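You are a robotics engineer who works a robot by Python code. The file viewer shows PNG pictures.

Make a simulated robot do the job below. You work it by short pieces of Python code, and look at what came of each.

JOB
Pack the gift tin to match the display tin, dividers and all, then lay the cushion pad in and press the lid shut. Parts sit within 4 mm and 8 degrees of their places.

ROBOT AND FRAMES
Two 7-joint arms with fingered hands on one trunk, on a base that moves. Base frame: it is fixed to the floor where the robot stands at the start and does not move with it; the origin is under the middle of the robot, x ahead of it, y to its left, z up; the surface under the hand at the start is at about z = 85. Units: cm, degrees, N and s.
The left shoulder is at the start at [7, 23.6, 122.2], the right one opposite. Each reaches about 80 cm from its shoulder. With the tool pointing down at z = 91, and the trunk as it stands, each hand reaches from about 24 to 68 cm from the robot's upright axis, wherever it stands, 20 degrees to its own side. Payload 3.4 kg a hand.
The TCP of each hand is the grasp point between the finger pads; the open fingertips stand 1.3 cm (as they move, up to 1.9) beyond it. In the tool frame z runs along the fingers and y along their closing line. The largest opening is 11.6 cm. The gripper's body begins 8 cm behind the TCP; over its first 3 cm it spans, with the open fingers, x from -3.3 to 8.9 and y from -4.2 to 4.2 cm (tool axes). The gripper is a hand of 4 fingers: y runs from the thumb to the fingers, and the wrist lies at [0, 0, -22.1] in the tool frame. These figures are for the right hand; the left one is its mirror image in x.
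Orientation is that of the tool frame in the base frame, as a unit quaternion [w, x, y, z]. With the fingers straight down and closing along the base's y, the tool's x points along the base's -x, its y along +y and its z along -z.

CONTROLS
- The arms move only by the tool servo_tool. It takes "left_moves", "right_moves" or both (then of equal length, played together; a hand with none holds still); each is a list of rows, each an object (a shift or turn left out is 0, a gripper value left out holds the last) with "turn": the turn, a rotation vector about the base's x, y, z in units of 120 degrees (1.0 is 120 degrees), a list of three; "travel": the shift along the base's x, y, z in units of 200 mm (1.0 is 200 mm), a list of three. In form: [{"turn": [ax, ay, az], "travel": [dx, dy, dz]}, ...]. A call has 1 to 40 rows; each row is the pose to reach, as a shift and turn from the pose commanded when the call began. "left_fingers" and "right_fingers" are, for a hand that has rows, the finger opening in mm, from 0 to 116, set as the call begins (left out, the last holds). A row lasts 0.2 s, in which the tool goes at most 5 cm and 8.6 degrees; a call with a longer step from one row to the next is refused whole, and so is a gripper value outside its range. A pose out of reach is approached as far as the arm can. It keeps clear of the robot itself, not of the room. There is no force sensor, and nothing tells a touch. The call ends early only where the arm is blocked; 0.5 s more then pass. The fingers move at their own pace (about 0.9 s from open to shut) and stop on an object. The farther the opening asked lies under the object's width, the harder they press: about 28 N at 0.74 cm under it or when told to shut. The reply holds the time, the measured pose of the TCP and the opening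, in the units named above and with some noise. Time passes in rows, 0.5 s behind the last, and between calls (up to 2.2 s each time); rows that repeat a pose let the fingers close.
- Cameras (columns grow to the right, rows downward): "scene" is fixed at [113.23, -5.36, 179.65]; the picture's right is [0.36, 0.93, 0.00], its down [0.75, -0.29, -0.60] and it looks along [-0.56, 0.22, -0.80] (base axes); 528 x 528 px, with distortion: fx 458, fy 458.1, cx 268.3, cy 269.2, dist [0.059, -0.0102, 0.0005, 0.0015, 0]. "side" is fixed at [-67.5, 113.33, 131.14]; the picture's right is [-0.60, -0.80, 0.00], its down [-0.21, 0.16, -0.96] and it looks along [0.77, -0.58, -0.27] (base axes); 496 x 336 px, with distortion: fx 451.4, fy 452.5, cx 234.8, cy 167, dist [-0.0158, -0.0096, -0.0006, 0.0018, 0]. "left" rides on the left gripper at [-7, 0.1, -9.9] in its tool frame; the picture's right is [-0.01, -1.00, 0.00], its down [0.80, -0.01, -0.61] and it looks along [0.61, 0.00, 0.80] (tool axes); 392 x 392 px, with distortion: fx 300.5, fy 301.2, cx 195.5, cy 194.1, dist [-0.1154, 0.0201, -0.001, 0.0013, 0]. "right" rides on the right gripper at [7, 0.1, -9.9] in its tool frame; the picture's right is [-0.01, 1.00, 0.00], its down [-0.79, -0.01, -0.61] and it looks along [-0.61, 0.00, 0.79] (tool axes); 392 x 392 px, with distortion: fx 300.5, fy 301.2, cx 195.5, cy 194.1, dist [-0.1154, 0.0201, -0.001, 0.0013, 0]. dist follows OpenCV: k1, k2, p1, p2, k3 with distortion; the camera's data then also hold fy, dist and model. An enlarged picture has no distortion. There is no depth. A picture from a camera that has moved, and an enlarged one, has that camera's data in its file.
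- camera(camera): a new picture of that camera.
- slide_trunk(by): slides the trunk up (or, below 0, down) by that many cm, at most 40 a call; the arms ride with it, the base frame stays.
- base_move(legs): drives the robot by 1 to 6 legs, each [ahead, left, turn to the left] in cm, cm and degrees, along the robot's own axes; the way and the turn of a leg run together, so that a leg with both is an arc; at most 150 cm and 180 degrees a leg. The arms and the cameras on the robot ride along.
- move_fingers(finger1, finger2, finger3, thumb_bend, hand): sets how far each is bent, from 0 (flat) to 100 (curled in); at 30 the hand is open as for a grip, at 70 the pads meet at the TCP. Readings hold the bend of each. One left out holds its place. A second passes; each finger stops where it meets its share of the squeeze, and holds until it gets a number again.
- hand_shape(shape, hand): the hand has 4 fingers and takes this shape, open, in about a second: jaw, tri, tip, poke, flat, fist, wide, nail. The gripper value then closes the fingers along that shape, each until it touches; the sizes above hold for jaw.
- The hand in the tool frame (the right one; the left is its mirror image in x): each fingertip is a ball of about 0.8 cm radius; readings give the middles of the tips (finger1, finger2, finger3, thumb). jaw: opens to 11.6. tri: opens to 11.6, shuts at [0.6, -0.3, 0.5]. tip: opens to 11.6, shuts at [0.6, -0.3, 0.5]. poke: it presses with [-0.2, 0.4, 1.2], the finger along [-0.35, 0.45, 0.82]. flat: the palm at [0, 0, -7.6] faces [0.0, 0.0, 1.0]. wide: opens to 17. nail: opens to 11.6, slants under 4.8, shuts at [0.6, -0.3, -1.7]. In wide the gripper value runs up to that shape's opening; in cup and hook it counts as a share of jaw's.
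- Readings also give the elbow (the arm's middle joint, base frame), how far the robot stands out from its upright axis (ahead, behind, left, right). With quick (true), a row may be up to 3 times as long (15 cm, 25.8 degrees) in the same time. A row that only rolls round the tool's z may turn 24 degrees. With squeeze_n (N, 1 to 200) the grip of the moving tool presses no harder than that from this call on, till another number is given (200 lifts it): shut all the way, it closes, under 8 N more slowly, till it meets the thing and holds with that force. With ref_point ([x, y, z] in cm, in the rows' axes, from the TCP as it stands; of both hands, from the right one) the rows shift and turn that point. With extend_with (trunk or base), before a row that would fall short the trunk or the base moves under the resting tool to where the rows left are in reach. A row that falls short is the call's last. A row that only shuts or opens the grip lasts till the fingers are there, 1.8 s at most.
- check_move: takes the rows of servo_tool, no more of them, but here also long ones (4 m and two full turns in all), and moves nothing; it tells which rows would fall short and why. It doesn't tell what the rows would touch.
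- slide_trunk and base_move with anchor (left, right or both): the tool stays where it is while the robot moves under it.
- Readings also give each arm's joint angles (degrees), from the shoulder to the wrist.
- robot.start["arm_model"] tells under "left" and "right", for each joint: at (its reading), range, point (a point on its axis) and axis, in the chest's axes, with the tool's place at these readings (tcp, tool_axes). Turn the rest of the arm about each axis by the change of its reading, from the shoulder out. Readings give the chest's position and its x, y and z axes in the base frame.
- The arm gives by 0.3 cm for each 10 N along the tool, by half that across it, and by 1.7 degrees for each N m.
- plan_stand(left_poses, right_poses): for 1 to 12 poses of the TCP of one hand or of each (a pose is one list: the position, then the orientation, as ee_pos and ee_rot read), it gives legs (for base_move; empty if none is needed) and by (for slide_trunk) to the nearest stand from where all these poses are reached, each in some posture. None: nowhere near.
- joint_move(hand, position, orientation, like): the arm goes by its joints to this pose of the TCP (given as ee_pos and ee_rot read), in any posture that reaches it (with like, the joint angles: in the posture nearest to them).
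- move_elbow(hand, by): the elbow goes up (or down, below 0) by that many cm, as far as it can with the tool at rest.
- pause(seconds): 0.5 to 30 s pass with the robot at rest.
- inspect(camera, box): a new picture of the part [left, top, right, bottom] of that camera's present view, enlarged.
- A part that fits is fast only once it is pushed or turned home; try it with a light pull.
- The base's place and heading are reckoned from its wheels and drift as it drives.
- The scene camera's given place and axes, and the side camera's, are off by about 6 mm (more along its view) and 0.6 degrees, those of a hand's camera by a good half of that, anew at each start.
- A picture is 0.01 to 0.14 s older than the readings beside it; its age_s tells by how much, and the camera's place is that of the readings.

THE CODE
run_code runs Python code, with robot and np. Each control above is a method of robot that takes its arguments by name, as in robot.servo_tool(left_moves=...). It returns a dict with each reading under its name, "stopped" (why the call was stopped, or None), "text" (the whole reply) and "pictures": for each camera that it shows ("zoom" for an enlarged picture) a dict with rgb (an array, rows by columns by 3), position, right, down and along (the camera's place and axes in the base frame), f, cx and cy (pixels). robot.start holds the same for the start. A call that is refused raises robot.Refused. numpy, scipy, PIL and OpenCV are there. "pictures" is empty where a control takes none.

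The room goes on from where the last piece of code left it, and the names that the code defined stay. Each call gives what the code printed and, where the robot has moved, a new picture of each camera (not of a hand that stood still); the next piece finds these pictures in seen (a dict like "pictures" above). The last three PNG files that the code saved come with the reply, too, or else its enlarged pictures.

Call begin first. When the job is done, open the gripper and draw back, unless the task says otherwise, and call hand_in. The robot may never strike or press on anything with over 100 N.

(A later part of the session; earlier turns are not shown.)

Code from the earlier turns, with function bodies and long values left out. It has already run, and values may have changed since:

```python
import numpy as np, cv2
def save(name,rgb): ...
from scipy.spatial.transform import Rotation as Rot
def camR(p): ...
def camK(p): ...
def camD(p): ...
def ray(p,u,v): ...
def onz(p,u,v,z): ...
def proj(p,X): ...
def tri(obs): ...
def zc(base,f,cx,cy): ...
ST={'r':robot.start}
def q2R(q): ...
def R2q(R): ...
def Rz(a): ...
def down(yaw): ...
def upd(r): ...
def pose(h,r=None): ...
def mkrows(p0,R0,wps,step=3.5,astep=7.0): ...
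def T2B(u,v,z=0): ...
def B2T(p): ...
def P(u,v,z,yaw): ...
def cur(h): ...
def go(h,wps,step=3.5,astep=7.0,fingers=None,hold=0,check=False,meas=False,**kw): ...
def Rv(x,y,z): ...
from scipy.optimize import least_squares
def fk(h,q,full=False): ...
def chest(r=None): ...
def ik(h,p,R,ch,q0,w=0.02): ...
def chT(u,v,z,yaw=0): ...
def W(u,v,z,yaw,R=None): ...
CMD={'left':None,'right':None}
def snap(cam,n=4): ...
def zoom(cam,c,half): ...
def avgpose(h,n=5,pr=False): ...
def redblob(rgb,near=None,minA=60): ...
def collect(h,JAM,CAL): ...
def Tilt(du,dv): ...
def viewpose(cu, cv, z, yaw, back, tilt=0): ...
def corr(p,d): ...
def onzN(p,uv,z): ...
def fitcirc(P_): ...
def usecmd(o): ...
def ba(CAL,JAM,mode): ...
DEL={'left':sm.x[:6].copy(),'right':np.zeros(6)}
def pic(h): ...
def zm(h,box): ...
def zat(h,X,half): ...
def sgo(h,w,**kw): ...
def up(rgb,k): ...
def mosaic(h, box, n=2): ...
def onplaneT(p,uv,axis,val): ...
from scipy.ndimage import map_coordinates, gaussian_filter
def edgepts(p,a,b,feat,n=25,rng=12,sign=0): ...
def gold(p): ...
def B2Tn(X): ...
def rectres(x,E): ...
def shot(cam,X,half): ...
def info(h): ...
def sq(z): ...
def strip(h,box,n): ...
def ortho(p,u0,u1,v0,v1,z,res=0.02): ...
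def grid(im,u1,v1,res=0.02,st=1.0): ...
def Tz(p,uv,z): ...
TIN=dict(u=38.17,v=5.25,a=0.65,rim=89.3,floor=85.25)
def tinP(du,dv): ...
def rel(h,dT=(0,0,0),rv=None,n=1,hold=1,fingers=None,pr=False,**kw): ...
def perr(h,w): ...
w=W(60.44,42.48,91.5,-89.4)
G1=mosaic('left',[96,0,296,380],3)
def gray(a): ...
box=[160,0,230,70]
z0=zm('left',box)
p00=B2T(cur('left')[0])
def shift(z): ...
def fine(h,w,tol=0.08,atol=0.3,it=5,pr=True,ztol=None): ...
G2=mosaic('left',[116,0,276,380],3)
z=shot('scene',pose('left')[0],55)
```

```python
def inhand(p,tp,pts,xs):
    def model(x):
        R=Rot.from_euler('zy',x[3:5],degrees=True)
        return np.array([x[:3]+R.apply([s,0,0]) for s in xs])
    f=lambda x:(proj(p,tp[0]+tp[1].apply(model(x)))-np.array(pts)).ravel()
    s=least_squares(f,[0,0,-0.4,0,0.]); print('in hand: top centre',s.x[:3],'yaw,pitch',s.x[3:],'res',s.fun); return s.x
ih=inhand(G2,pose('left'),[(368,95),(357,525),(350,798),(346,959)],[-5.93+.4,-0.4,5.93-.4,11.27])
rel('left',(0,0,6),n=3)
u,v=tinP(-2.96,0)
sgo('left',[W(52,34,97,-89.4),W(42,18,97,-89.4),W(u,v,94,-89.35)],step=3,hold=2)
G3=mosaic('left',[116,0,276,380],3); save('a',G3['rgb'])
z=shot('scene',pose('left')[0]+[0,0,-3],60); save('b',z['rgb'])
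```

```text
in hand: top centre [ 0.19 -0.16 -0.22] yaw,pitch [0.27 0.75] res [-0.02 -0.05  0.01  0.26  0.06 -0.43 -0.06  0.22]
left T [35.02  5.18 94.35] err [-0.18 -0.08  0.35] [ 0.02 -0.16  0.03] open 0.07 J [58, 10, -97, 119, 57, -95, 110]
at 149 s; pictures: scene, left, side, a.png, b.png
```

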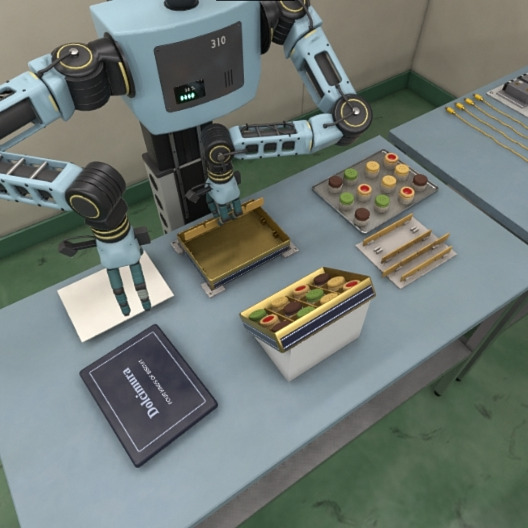

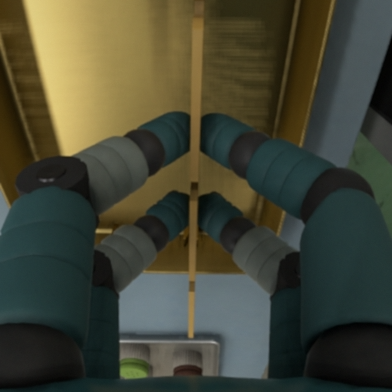

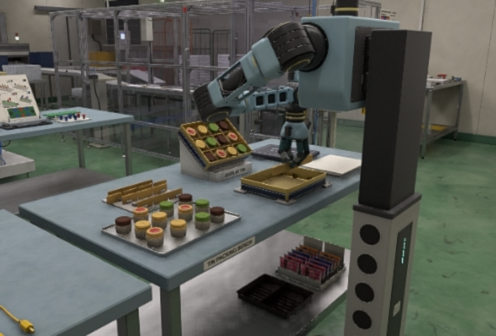

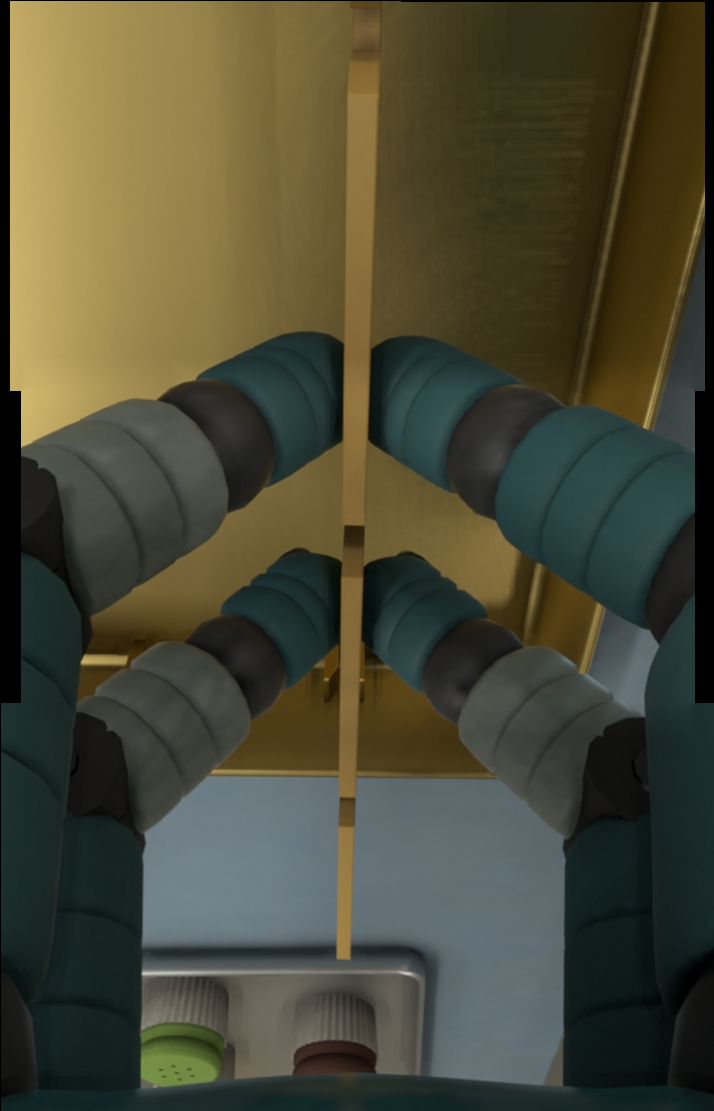

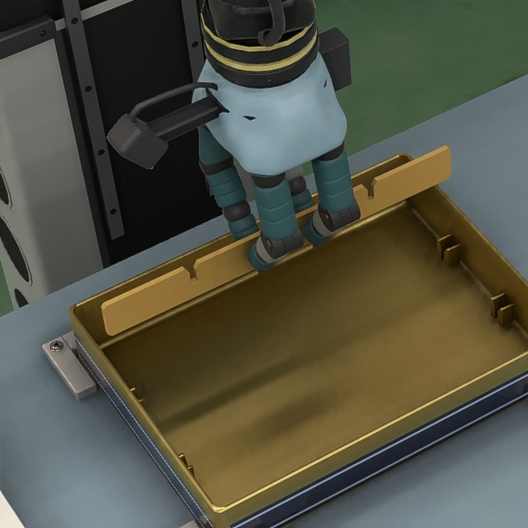

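```python
rel('left',(0,0,-2.2),n=3)
wt=W(u+0.1,v-0.05,92.0,-89.35); fine('left',wt)
Z1=mosaic('scene',[168,190,304,300],2); save('a',Z1['rgb']); print(Z1['rgb'].shape,Z1['f'])
zz=zm('left',[160,230,230,345]); save('b',up(zz['rgb'],2))
```

```text
fine 1 [-0.01  0.02 -0.07] [-0.02 -0.16  0.03]
(890, 975, 3) 3027.3
at 151 s; pictures: scene, left, side, a.png, b.png
```

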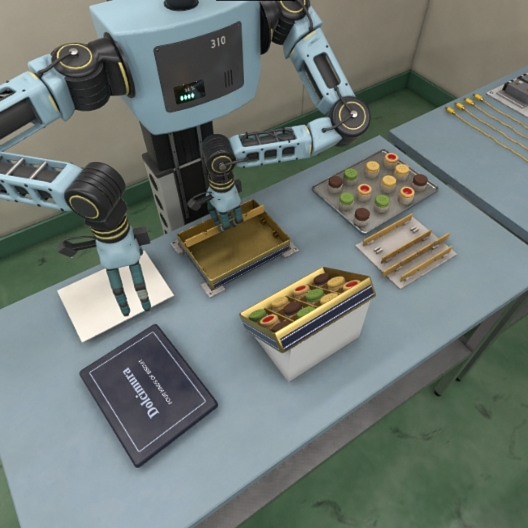

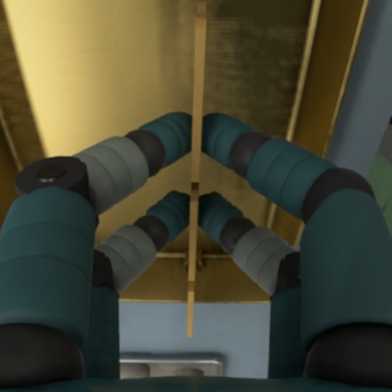

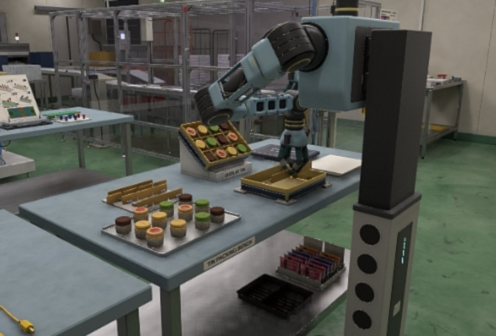

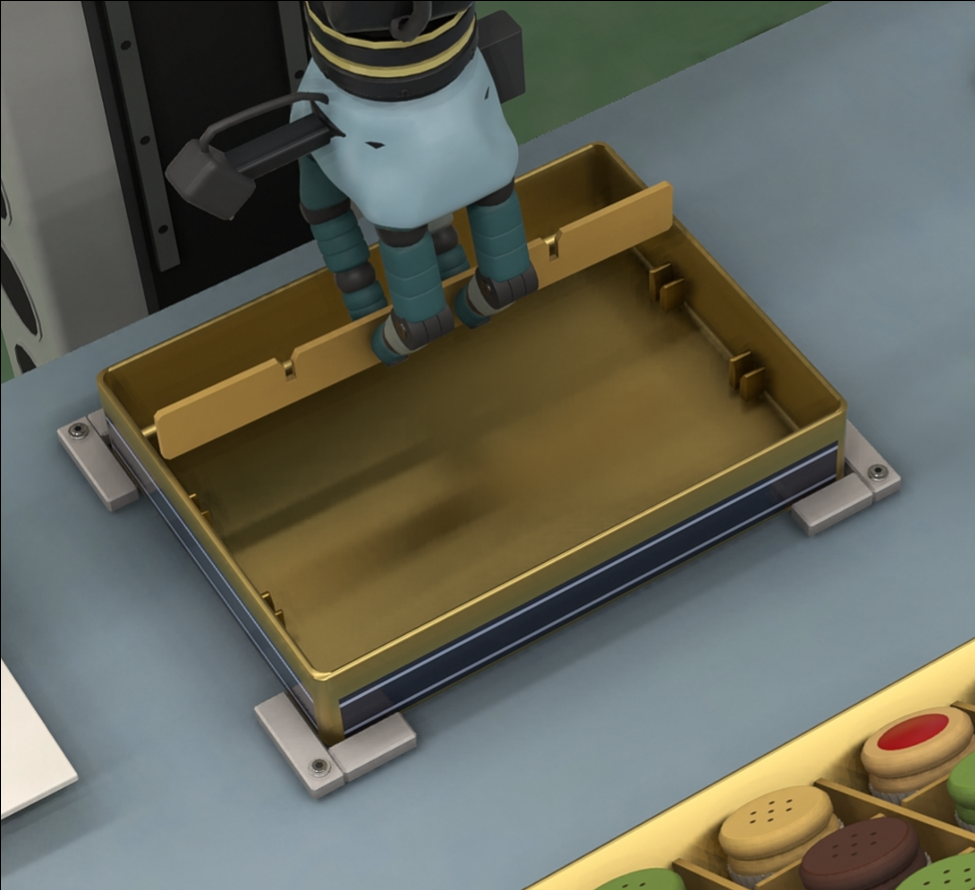

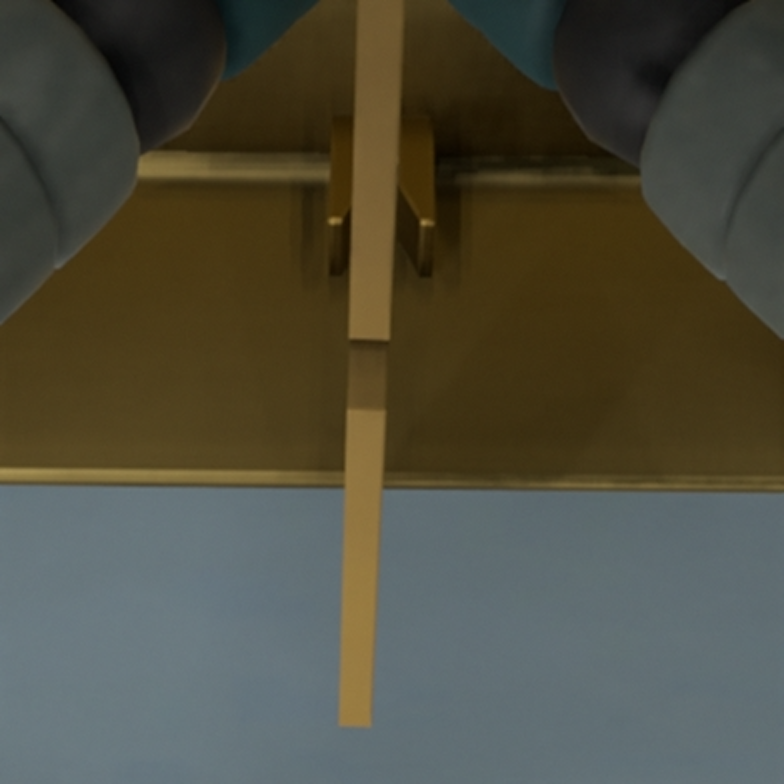

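```python
def tin3(du,dv,z): return T2B(*tinP(du,dv),z)
hu,hv=8.95-0.13,11.83-0.13
PW=[tin3(-hu,-hv,89.27),tin3(-hu,hv,89.27),tin3(hu,hv,89.27),tin3(hu,-hv,89.27),tin3(-3.47,11.68,86.85),tin3(-2.45,11.68,86.85),tin3(2.45,11.68,86.85),tin3(3.47,11.68,86.85)]
PI=[(103,377),(599,147),(843,408),(321,677),(671,264),(684,279),(750,352),(763,368)]
def f(x):
    r=(proj(corr(Z1,x),PW)-np.array(PI)); r[4:]*=0.5
    return np.r_[r.ravel(),x[:3]/0.6,x[3:]/1.0]
s=least_squares(f,np.zeros(6)); print(s.x,s.fun[:16]); DEL['scene']=s.x.copy()
Z1c=corr(Z1,DEL['scene'])
def B2tin(X):
    t=B2T(X); a=np.radians(TIN['a']); d=t[:2]-[TIN['u'],TIN['v']]; return np.array([d@[np.cos(a),np.sin(a)],d@[-np.sin(a),np.cos(a)],t[2]])
def ontin(p,uv,axis,val):
    o,d=ray(p,*uv); a=B2tin(o); d=B2tin(o+d)-a; return a+d*(val-a[axis])/d[axis]
for uv in [(158,420),(163,455),(671,186),(672,226),(290,379),(553,258)]: print(uv,ontin(Z1c,uv,0,-2.96+0.15))
def divline(p,rows,c0,half=35):
    a=p['rgb'].astype(float); g=gray(p['rgb']); out=[]
    for y in rows:
        pr=a[y-3:y+4].mean(0); d=np.linalg.norm(np.gradient(gaussian_filter(pr,(1,0)),axis=0),axis=1); out.append(d)
    return out
print('far end',ontin(zz,(355/2,725/2),2,92.25),'notch',ontin(zz,(369/2,339/2),2,92.25),'guide',ontin(zz,(335/2,274/2),2,86.85),ontin(zz,(425/2,276/2),2,86.85))
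zn=zm('left',[165,0,235,70]); save('a',zn['rgb']); print(B2tin(pose('left')[0]))
```

```text
[ 0.52 -0.3  -0.31 -0.77  0.83  0.18] [-0.59  0.56  1.22 -0.16 -0.86  0.96  0.51 -0.16 -0.46 -0.29 -0.25 -0.43 -0.21 -0.72  0.34 -1.  ]
(158, 420) [ -2.81 -11.84  92.57]
(163, 455) [ -2.81 -11.94  90.6 ]
(671, 186) [-2.81 11.34 92.12]
(672, 226) [-2.81 11.37 89.82]
(290, 379) [-2.81 -6.3  91.43]
(553, 258) [-2.81  5.68 91.22]
far end [-2.74 11.2  92.25] notch [-2.83  5.41 92.25] guide [-2.4  11.59 86.85] [-3.43 11.61 86.85]
[-2.87 -0.03 91.93]
at 151 s; pictures: a.png
```

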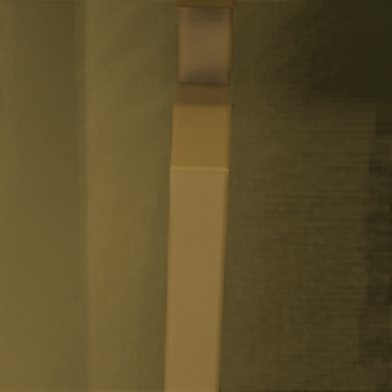

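```python
print('near notch',ontin(zn,(199,171),2,92.25))
def rowcenter(p,y,x0,half=45,wpx=None):
    a=p['rgb'].astype(float); pr=a[max(0,y-4):y+5].mean(0); d=np.linalg.norm(np.gradient(gaussian_filter(pr,(1,0)),axis=0),axis=1)
    best=None
    for w in range(int(wpx*0.85),int(wpx*1.15)+1):
        for x in range(max(0,int(x0-half-w/2)),min(len(d)-w,int(x0+half-w/2))):
            sc=np.sqrt(d[x]*d[x+w])
            if best is None or sc>best[0]: best=(sc,x+w/2)
    return best[1]
def divmeas(xs,zt=-0.35,show=True):
    # top edge of the held divider, in tin coordinates, at the given tool x places
    tp,tR=pose('left'); out=[]; ims=[]
    for x in xs:
        X=tp+tR.apply([x,-0.1,zt]); z=zat('left',X,33); c=proj(z,X)[0]
        wpx=np.linalg.norm(proj(z,X+tR.apply([0,0.3,0]))[0]-c); y=int(np.clip(c[1],10,380))
        xc=rowcenter(z,y,c[0],wpx=wpx); out.append(ontin(z,(xc,y),2,X[2]))
        im=z['rgb'].copy(); cv2.circle(im,(int(xc),y),3,(255,0,0),-1); ims.append(im)
    if show: save('m',np.hstack(ims))
    return np.array(out)
def longerr(slot):
    o=divmeas([-4.5,4.3,10.3]); k=np.polyfit(o[:,1],o[:,0],1); print(o,'ends du',np.polyval(k,[-11.3,11.3])-slot); return k[1]-slot,np.degrees(k[0])
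eu,ea=longerr(-2.95)
rel('left',(-eu,0.17,0),rv=(0,0,ea),pr=True)
eu,ea=longerr(-2.95)
```

```text
near notch [-3.01 -5.59 92.25]
[[-2.99 -4.53 92.28]
 [-2.85  4.27 92.28]
 [-2.75 10.27 92.28]] ends du [-0.16  0.22]
left T [35.28  5.35 91.9 ] meas-cmd [-0.1  -0.12  0.13] [0.   0.   0.06] open 0.06
[[-2.9  -4.38 92.25]
 [-2.9   4.43 92.25]
 [-2.9  10.44 92.25]] ends du [0.06 0.05]
at 152 s; pictures: scene, side, m.png
```

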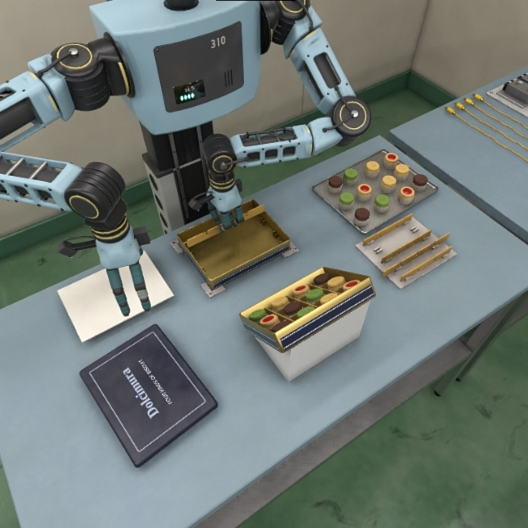

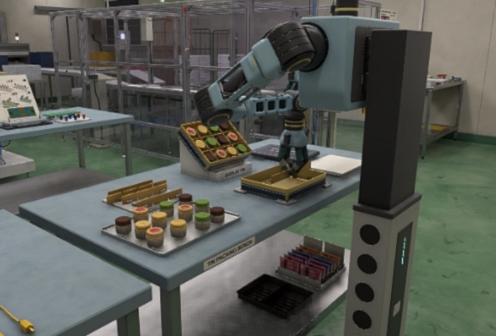

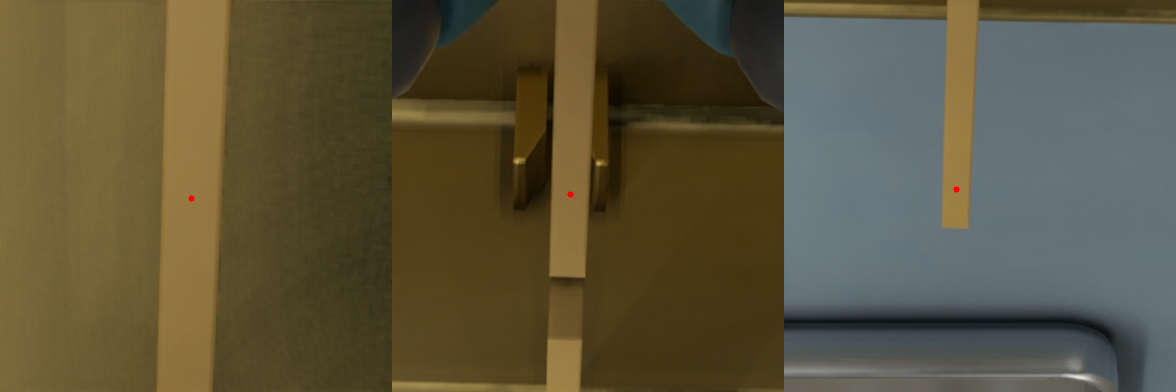

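```python
def endrow():
    z=zm('left',[160,300,225,365]); return z
e0=endrow()
rel('left',(0,0,-1.0),n=4,pr=True); e1=endrow()
rel('left',(0,0,-1.1),n=3,pr=True); e2=endrow()
eu,ea=longerr(-2.95)
save('a',np.hstack([e0['rgb'],e1['rgb'],e2['rgb']]))
Z1=mosaic('scene',[168,190,304,300],2); save('b',Z1['rgb'])
```

```text
left T [35.35  5.31 90.78] meas-cmd [-0.02 -0.15  0.01] [0.   0.   0.06] open 0.06
left T [35.43  5.39 89.61] meas-cmd [ 0.05 -0.08 -0.06] [0.16 0.02 0.06] open 0.06
[[-2.93 -4.34 89.95]
 [-2.94  4.46 89.97]
 [-2.94 10.45 89.99]] ends du [0.03 0.01]
at 155 s; pictures: scene, left, side, m.png, a.png, b.png
```

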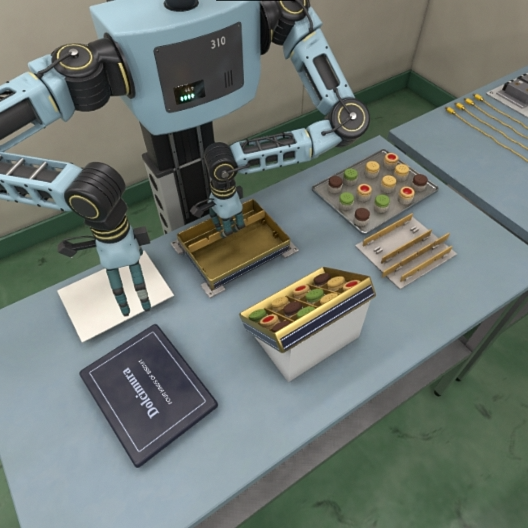

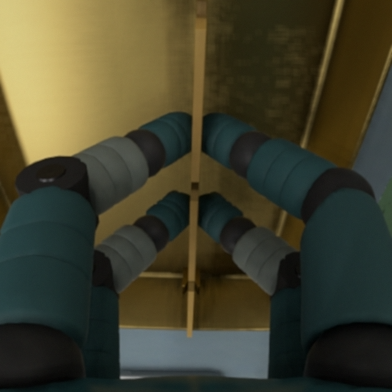

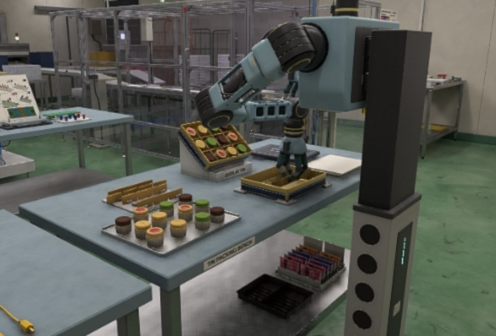

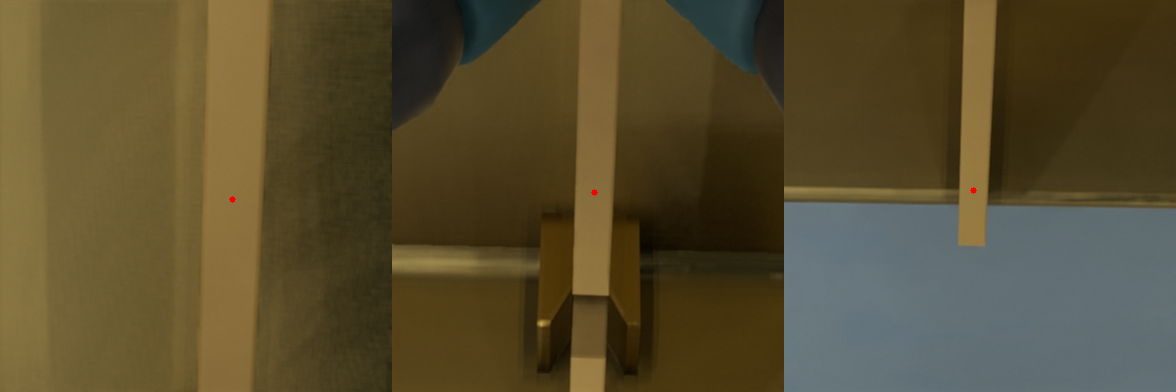

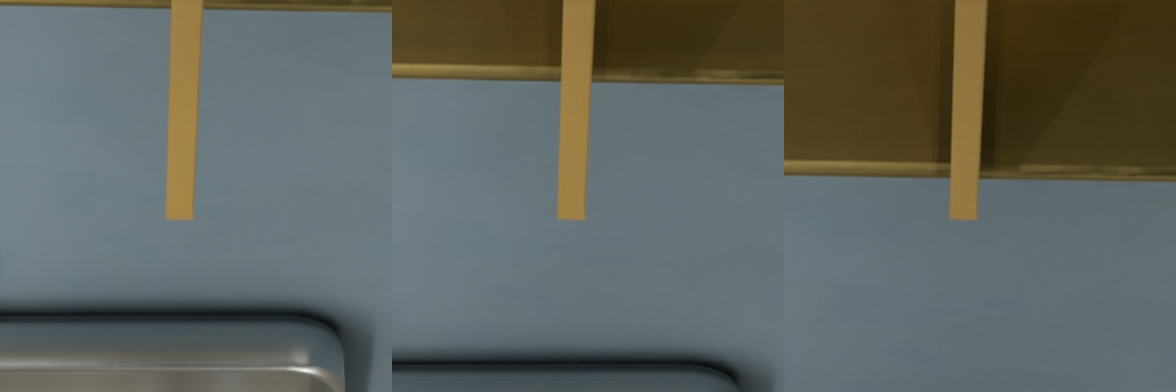

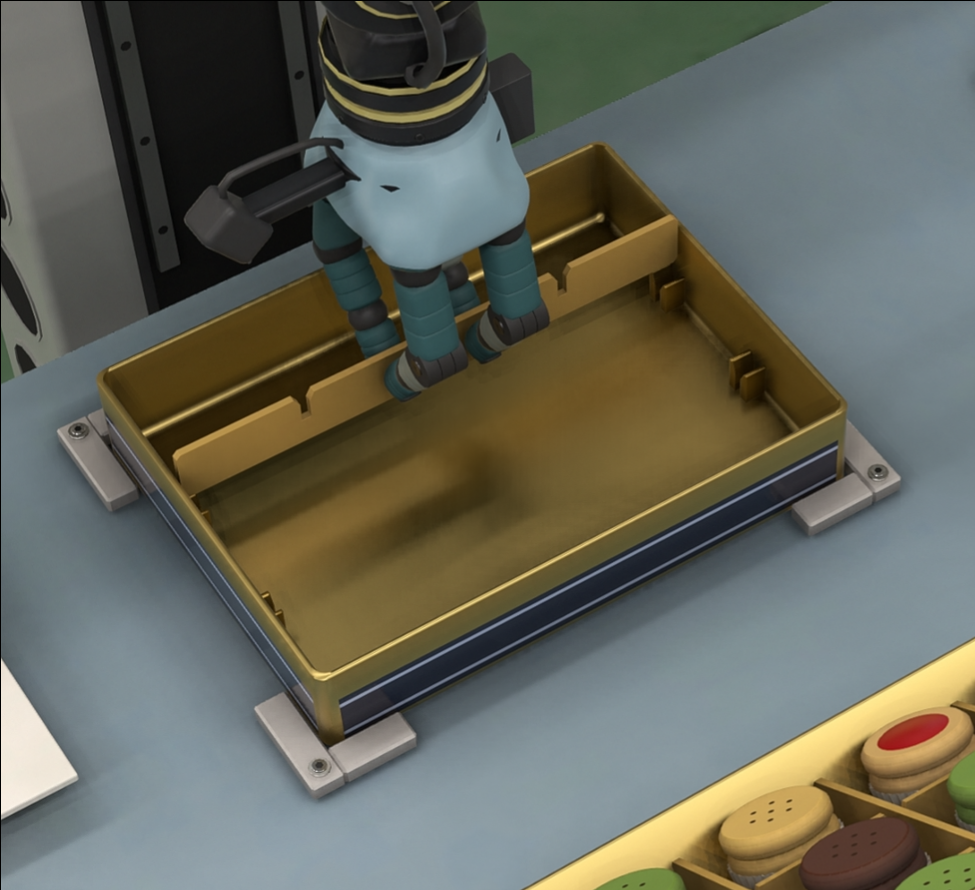

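```python
es=[]
for dz in [0.8,0.7,0.5,0.2]:
    rel('left',(0,0,-dz),n=3,pr=True); es.append(endrow()['rgb'][100:300,100:300])
save('a',np.hstack(es))
Z1=mosaic('scene',[168,190,304,300],2); save('b',Z1['rgb'])
```

```text
left T [35.32  5.57 88.84] meas-cmd [-0.06  0.11 -0.03] [0.   0.   0.06] open 0.06
left T [35.34  5.51 88.13] meas-cmd [-0.03  0.04 -0.04] [0.16 0.02 0.06] open 0.07
left T [35.45  5.46 87.59] meas-cmd [ 0.07 -0.   -0.08] [0.16 0.02 0.06] open 0.07
left T [35.23  5.55 87.56] meas-cmd [-0.15  0.09  0.09] [0.   0.   0.06] open 0.07
at 159 s; pictures: scene, left, side, a.png, b.png
```

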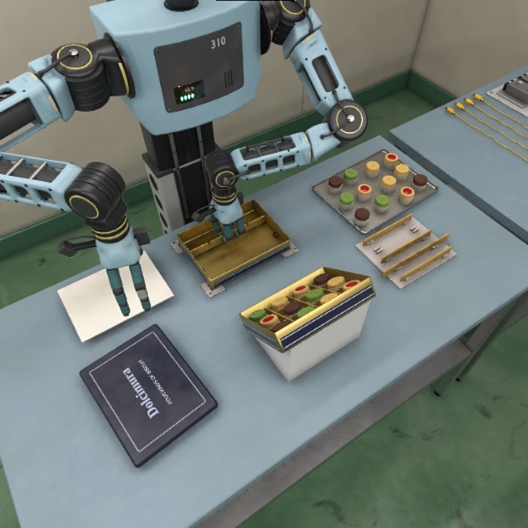

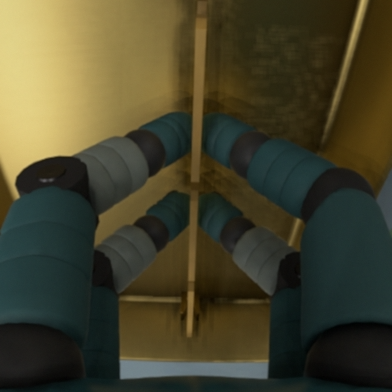

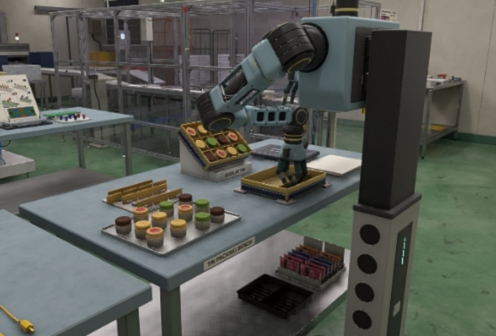

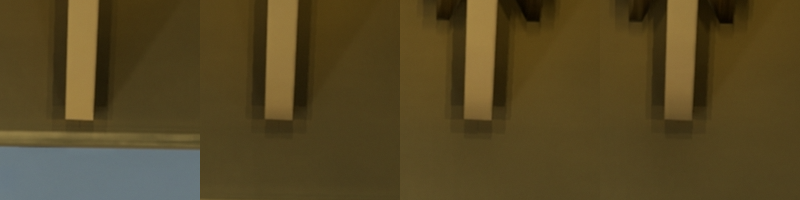

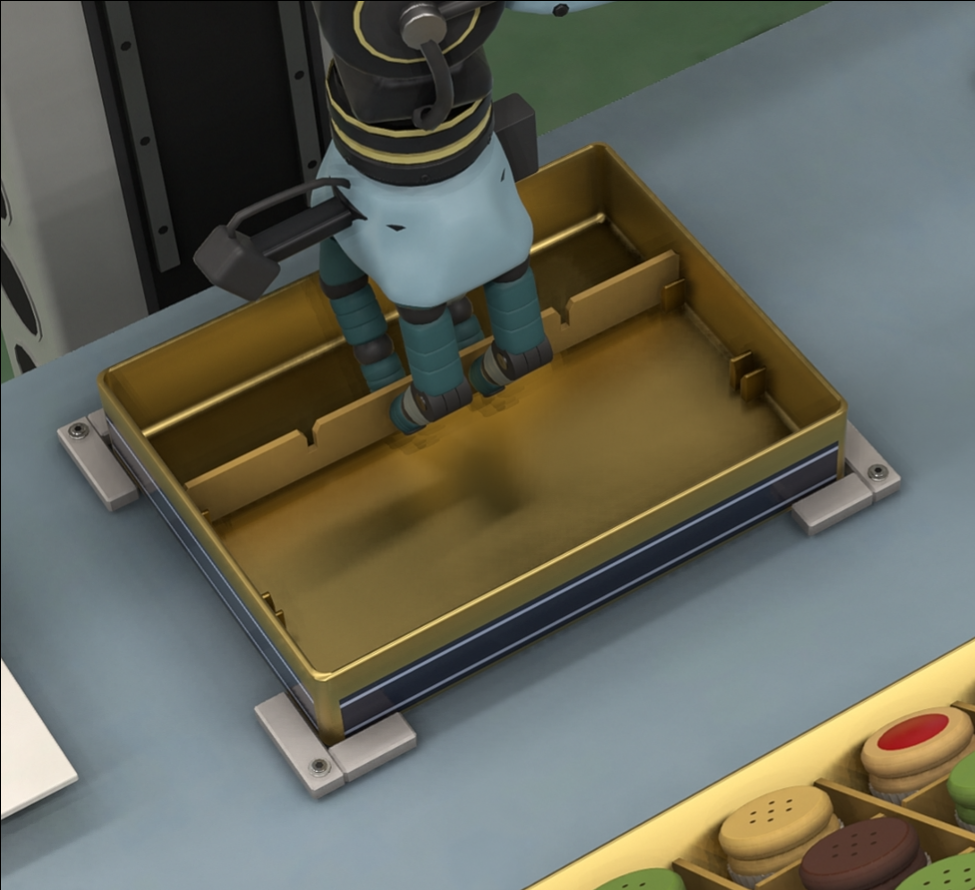

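```python
def notchview(du):
    ims=[];zs=[]
    for dv in [-5.93,5.93]:
        X=tin3(du+0.15,dv,87.2); z=zat('scene',X,22); zs.append(z)
        im=up(z['rgb'],1).copy(); 
        for a in [(-.21,86.55),(.21,86.55),(-.41,87.85),(.41,87.85)]:
            c=proj(z,tin3(du+0.15,dv+a[0],a[1]))[0]; cv2.circle(im,(int(round(c[0])),int(round(c[1]))),1,(255,0,0),-1)
        c=proj(z,X)[0].astype(int); ims.append(up(im[c[1]-70:c[1]+70,c[0]-70:c[0]+70],3))
    save('n',np.hstack(ims)); print(z['f']); return zs
zs=notchview(-2.95)
zn=zm('left',[165,0,235,70]); zc_=zm('left',[160,150,230,220]); save('a',np.hstack([zn['rgb'],zc_['rgb']]))
```

```text
5494.6
at 159 s; pictures: n.png, a.png
```

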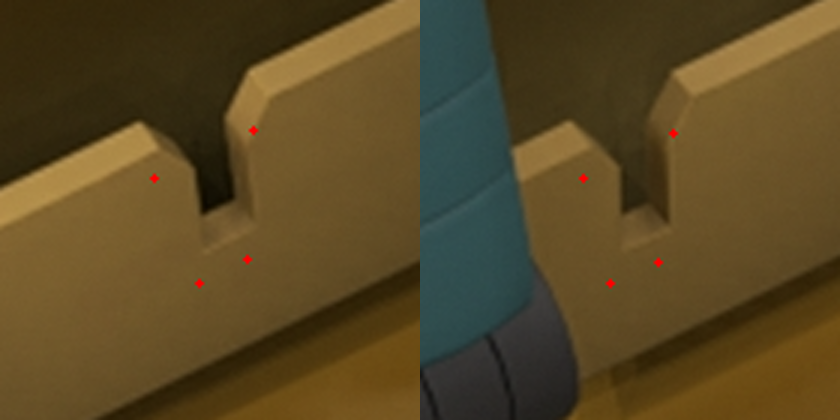

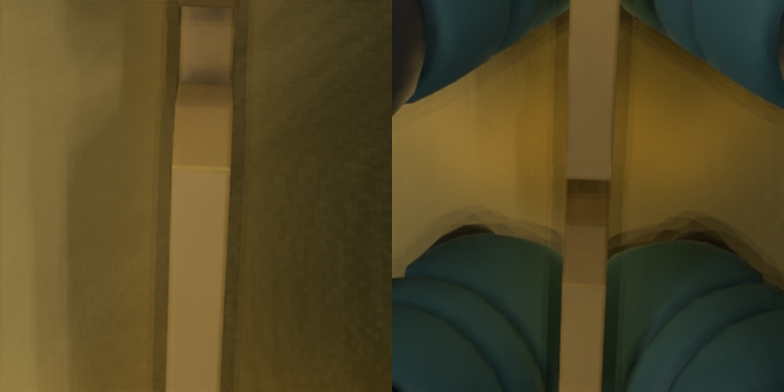

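```python
es=[endrow()['rgb'][100:300,100:300]]
for dz in [0.2,0.2]:
    rel('left',(0,-0.02,-dz),n=2,pr=True); es.append(endrow()['rgb'][100:300,100:300])
rel('left',fingers=10,hold=3,pr=True); es.append(endrow()['rgb'][100:300,100:300])
rel('left',(0,0,2.5),n=3); rel('left',(0,0,4),n=2)
save('a',np.hstack(es)); zs=notchview(-2.95)
```

```text
left T [35.41  5.47 87.26] meas-cmd [ 0.03  0.03 -0.01] [0.16 0.02 0.06] open 0.07
left T [35.32  5.49 87.21] meas-cmd [-0.06  0.07  0.14] [0.16 0.02 0.06] open 0.1
left T [35.37  5.41 87.05] meas-cmd [-0.   -0.02 -0.02] [0.16 0.02 0.06] open 0.96
5494.6
at 164 s; pictures: scene, left, side, a.png, n.png
```

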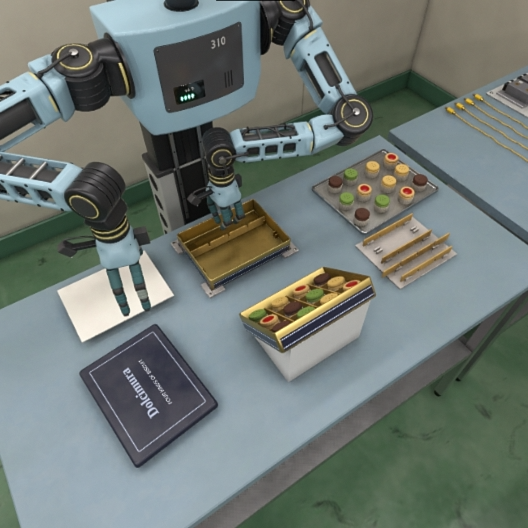

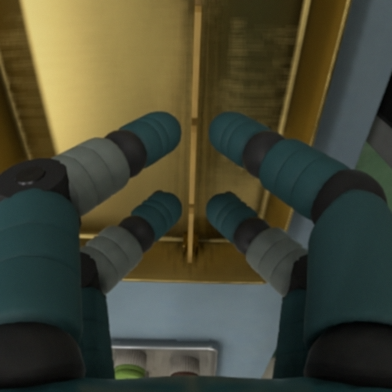

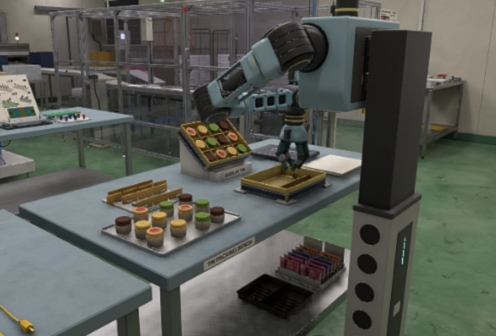

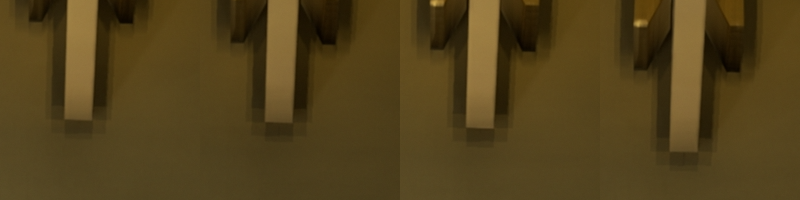

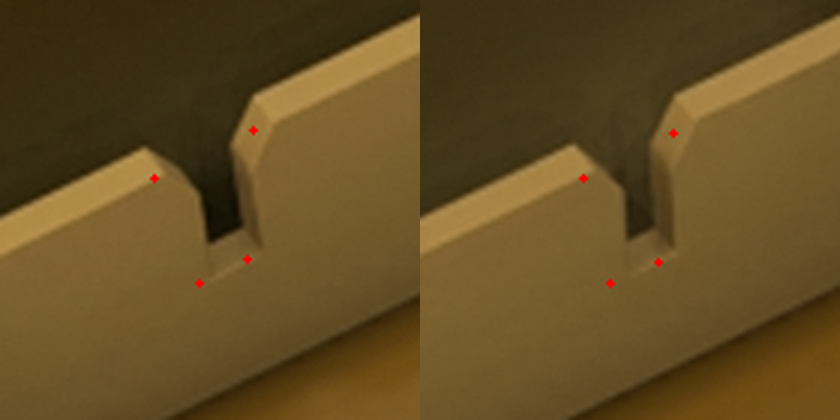

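```python
def pickdiv(u,v,zg,via):
    sgo('left',via+[W(u,v,91.0,-89.4)],fingers=10,hold=1)
    fine('left',W(u,v,91.0,-89.4),tol=0.12)
    rel('left',(0,0,zg+0.9-91.0),n=3); fine('left',W(u,v,zg+0.9,-89.4),tol=0.12)
    rel('left',(0,0,-0.9),n=2); fine('left',W(u,v,zg,-89.4))
    rel('left',fingers=0,hold=4,squeeze_n=12,pr=True); g=pose('left')
    rel('left',(0,0,1.5),n=3); rel('left',(0,0,6),n=3,pr=True); return g
g=pickdiv(67.37,42.54,87.6,[W(42,18,97,-89.4),W(55,36,97,-89.4)])
save('a',mosaic('left',[116,0,276,380],3)['rgb'])
```

```text
left T [67.27 42.8  90.98] err [-0.15  0.23 -0.02] [0.   0.   0.01] open 0.97 J [68, 47, -86, 67, 81, -72, 22]
fine 1 [-0.01 -0.03 -0.02] [ 0.    0.   -0.15]
fine 2 [ 0.11  0.01 -0.07] [0.   0.   0.01]
fine 2 [ 0.01 -0.01  0.05] [-0.02 -0.16 -0.15]
left T [67.37 42.54 87.66] meas-cmd [ 0.04 -0.09 -0.11] [ 0.02 -0.16  0.01] open 0.0
left T [67.04 42.48 95.21] meas-cmd [-0.29 -0.15 -0.06] [-0.07 -0.09  0.01] open 0.0
at 178 s; pictures: scene, left, side, a.png
```

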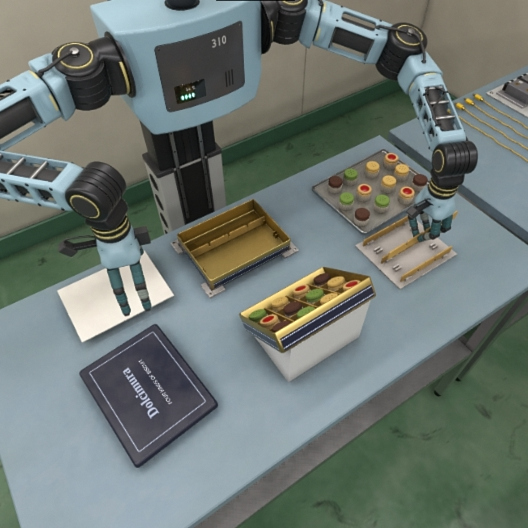

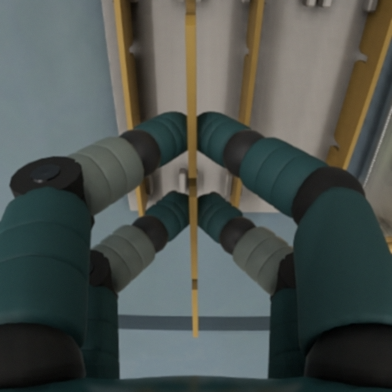

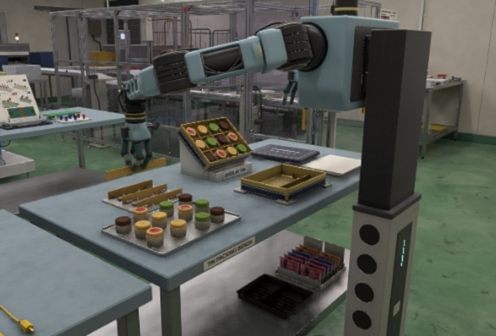

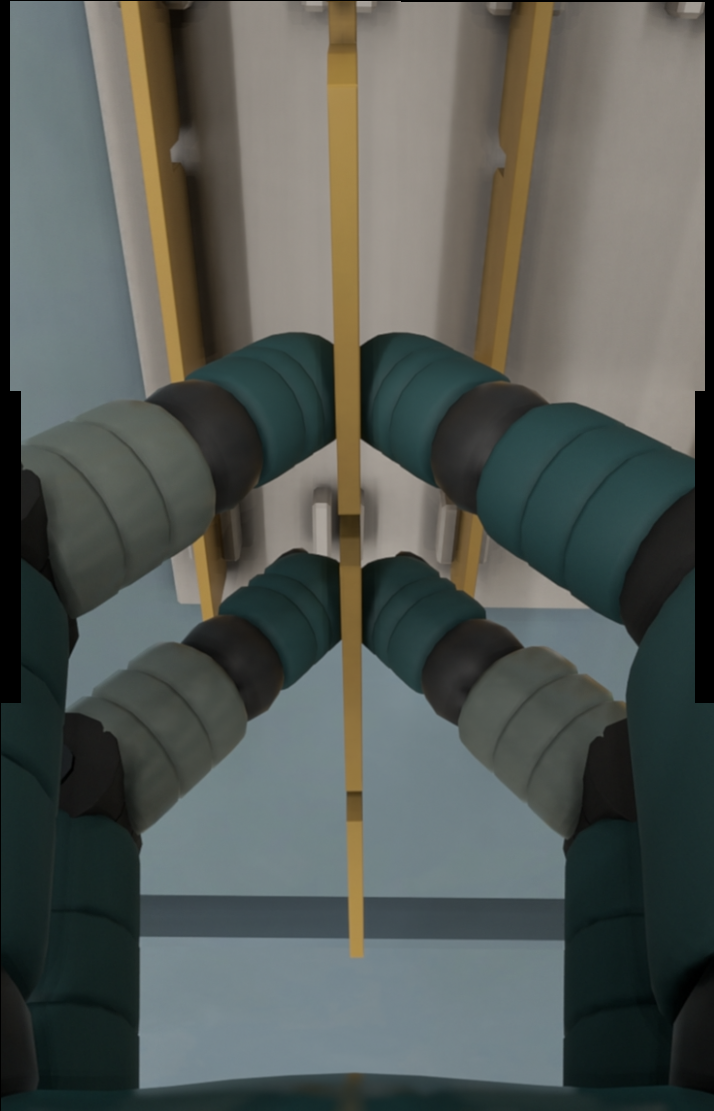

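```python
u,v=tinP(2.96,0.25)
sgo('left',[W(54,36,97,-89.4),W(44,18,97,-89.4),W(u,v,94,-89.35)],step=3,hold=1)
rel('left',(0,0,-2.0),n=3); fine('left',W(u,v,92.0,-89.35),tol=0.12)
for i in range(3):
    eu,ea=longerr(2.97); t=B2tin(pose('left')[0]); print(t)
    if abs(eu)<0.07 and abs(ea)<0.3 and abs(t[1]-0.25)<0.1: break
    rel('left',(-eu*0.8,(0.25-t[1])*0.7,0),rv=(0,0,ea))
Z1=mosaic('scene',[168,190,304,300],2); save('b',Z1['rgb'])
```

```text
left T [41.    5.38 93.69] err [-0.09 -0.18 -0.31] [-0.07 -0.09 -0.04] open 0.0 J [62, 13, -95, 112, 61, -90, 101]
fine 0 [-0.04 -0.04 -0.07] [-0.09 -0.07 -0.04]
[[ 2.97 -4.29 92.29]
 [ 2.84  4.51 92.27]
 [ 2.76 10.51 92.26]] ends du [ 0.09 -0.22]
[ 2.92  0.21 91.93]
[[ 2.89 -4.22 92.26]
 [ 2.87  4.57 92.28]
 [ 2.85 10.56 92.3 ]] ends du [-0.06 -0.12]
[ 2.94  0.28 91.92]
[[ 2.92 -4.23 92.34]
 [ 2.91  4.56 92.36]
 [ 2.9  10.55 92.38]] ends du [-0.04 -0.07]
[ 3.02  0.27 92.  ]
at 185 s; pictures: scene, left, side, m.png, b.png
```

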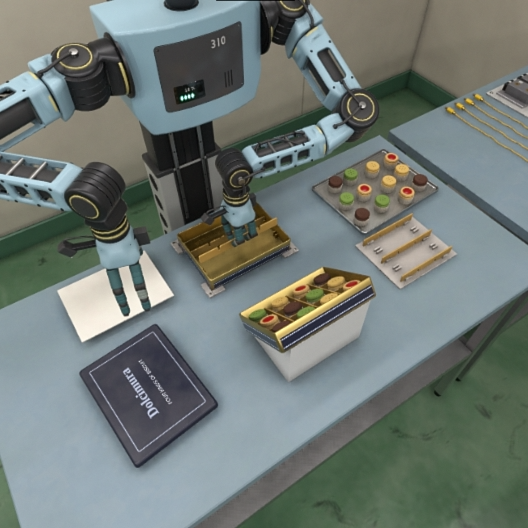

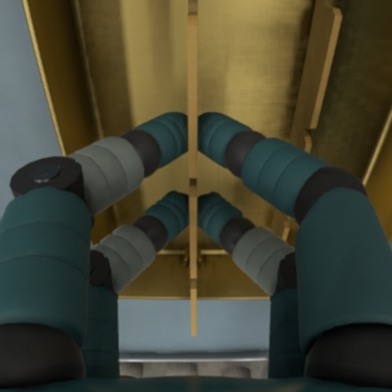

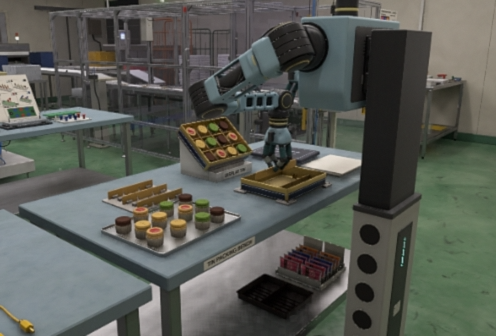

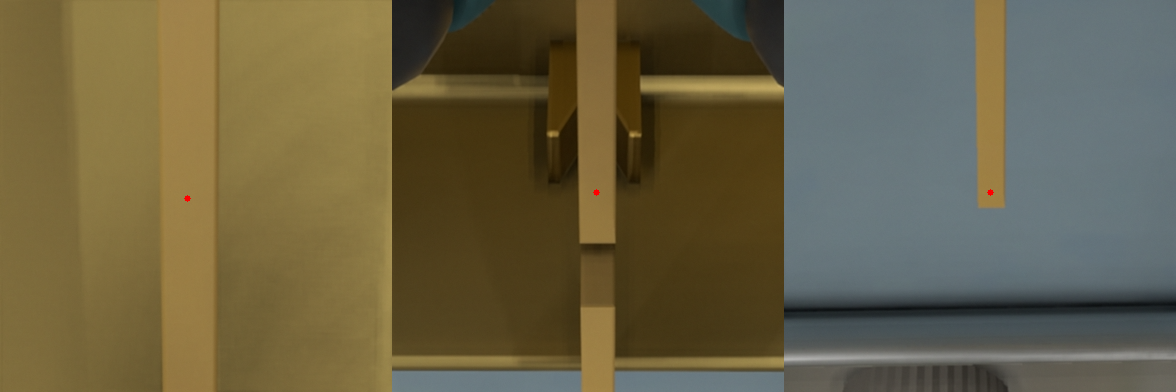

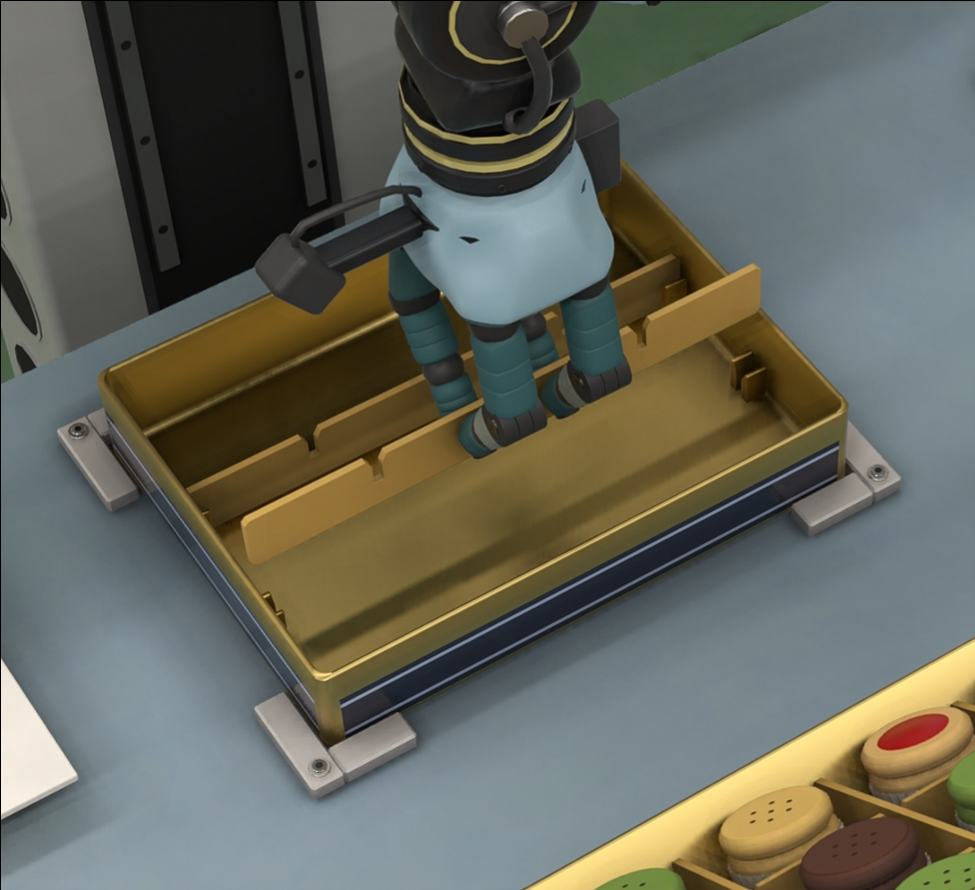

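```python
for uv in [(245,524),(250,560),(760,270),(761,308),(378,476),(641,345)]: print(uv,ontin(Z1,uv,0,2.92+0.15))
es=[endrow()['rgb'][100:300,100:300]]
rel('left',(0.03,-0.08,-1.0),n=4,pr=True); es.append(endrow()['rgb'][100:300,100:300])
rel('left',(0,0,-1.2),n=3,pr=True); es.append(endrow()['rgb'][100:300,100:300])
eu,ea=longerr(2.97); save('a',np.hstack(es))
```

```text
(245, 524) [  3.07 -11.38  92.06]
(250, 560) [  3.07 -11.45  89.97]
(760, 270) [ 3.07 11.68 92.15]
(761, 308) [ 3.07 11.76 89.91]
(378, 476) [ 3.07 -5.81 91.12]
(641, 345) [ 3.07  6.05 91.2 ]
left T [41.3   5.35 91.09] meas-cmd [ 0.02 -0.12  0.09] [0.14 0.18 0.34] open 0.0
left T [41.23  5.32 89.74] meas-cmd [-0.05 -0.14 -0.06] [0.14 0.18 0.34] open 0.0
[[ 2.99 -4.47 90.08]
 [ 2.99  4.33 90.1 ]
 [ 3.   10.32 90.12]] ends du [0.01 0.03]
at 187 s; pictures: scene, left, side, m.png, a.png
```

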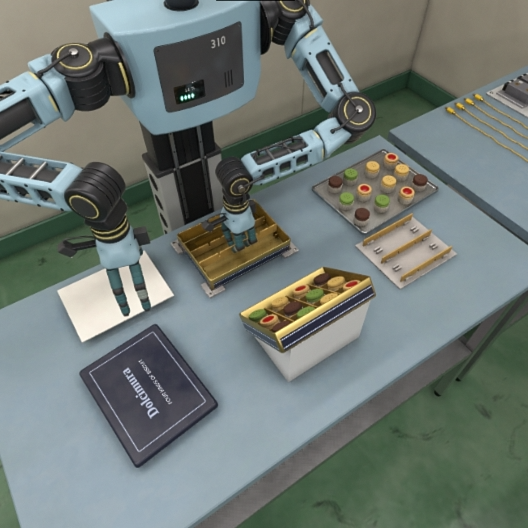

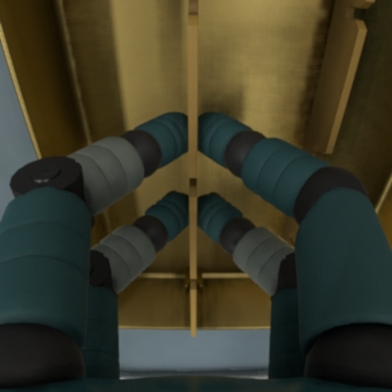

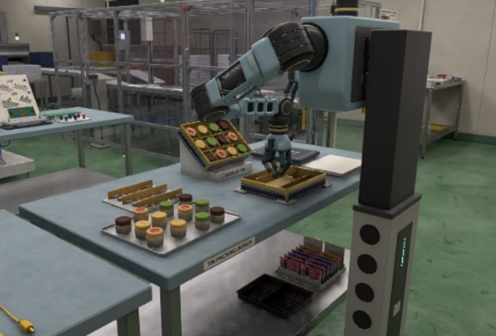

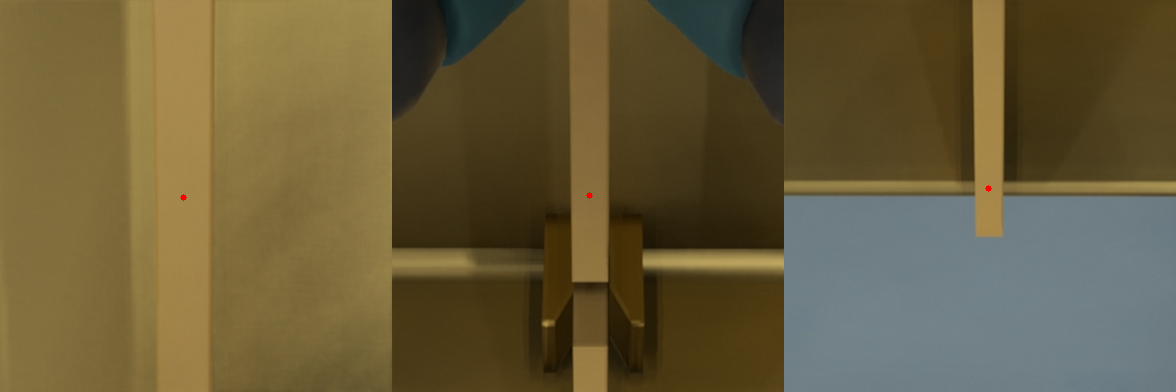

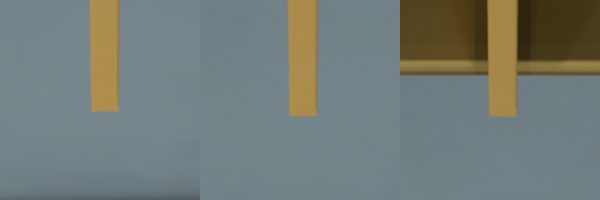

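```python
es=[]
for dz in [0.8,0.8,0.5,0.25]:
    rel('left',(0,0.015,-dz),n=3,pr=True); es.append(endrow()['rgb'][100:300,100:300])
save('a',np.hstack(es)); zs=notchview(2.97)
```

```text
left T [41.3   5.49 88.91] meas-cmd [ 0.02  0.01 -0.09] [0.14 0.18 0.34] open 0.0
left T [41.2   5.46 88.29] meas-cmd [-0.08 -0.03  0.09] [0.14 0.18 0.34] open 0.0
left T [41.2   5.51 87.55] meas-cmd [-0.08  0.   -0.15] [0.14 0.18 0.34] open 0.0
left T [41.2   5.42 87.58] meas-cmd [-0.08 -0.1   0.13] [0.07 0.09 0.34] open 0.0
5494.6
at 191 s; pictures: scene, left, side, a.png, n.png
```

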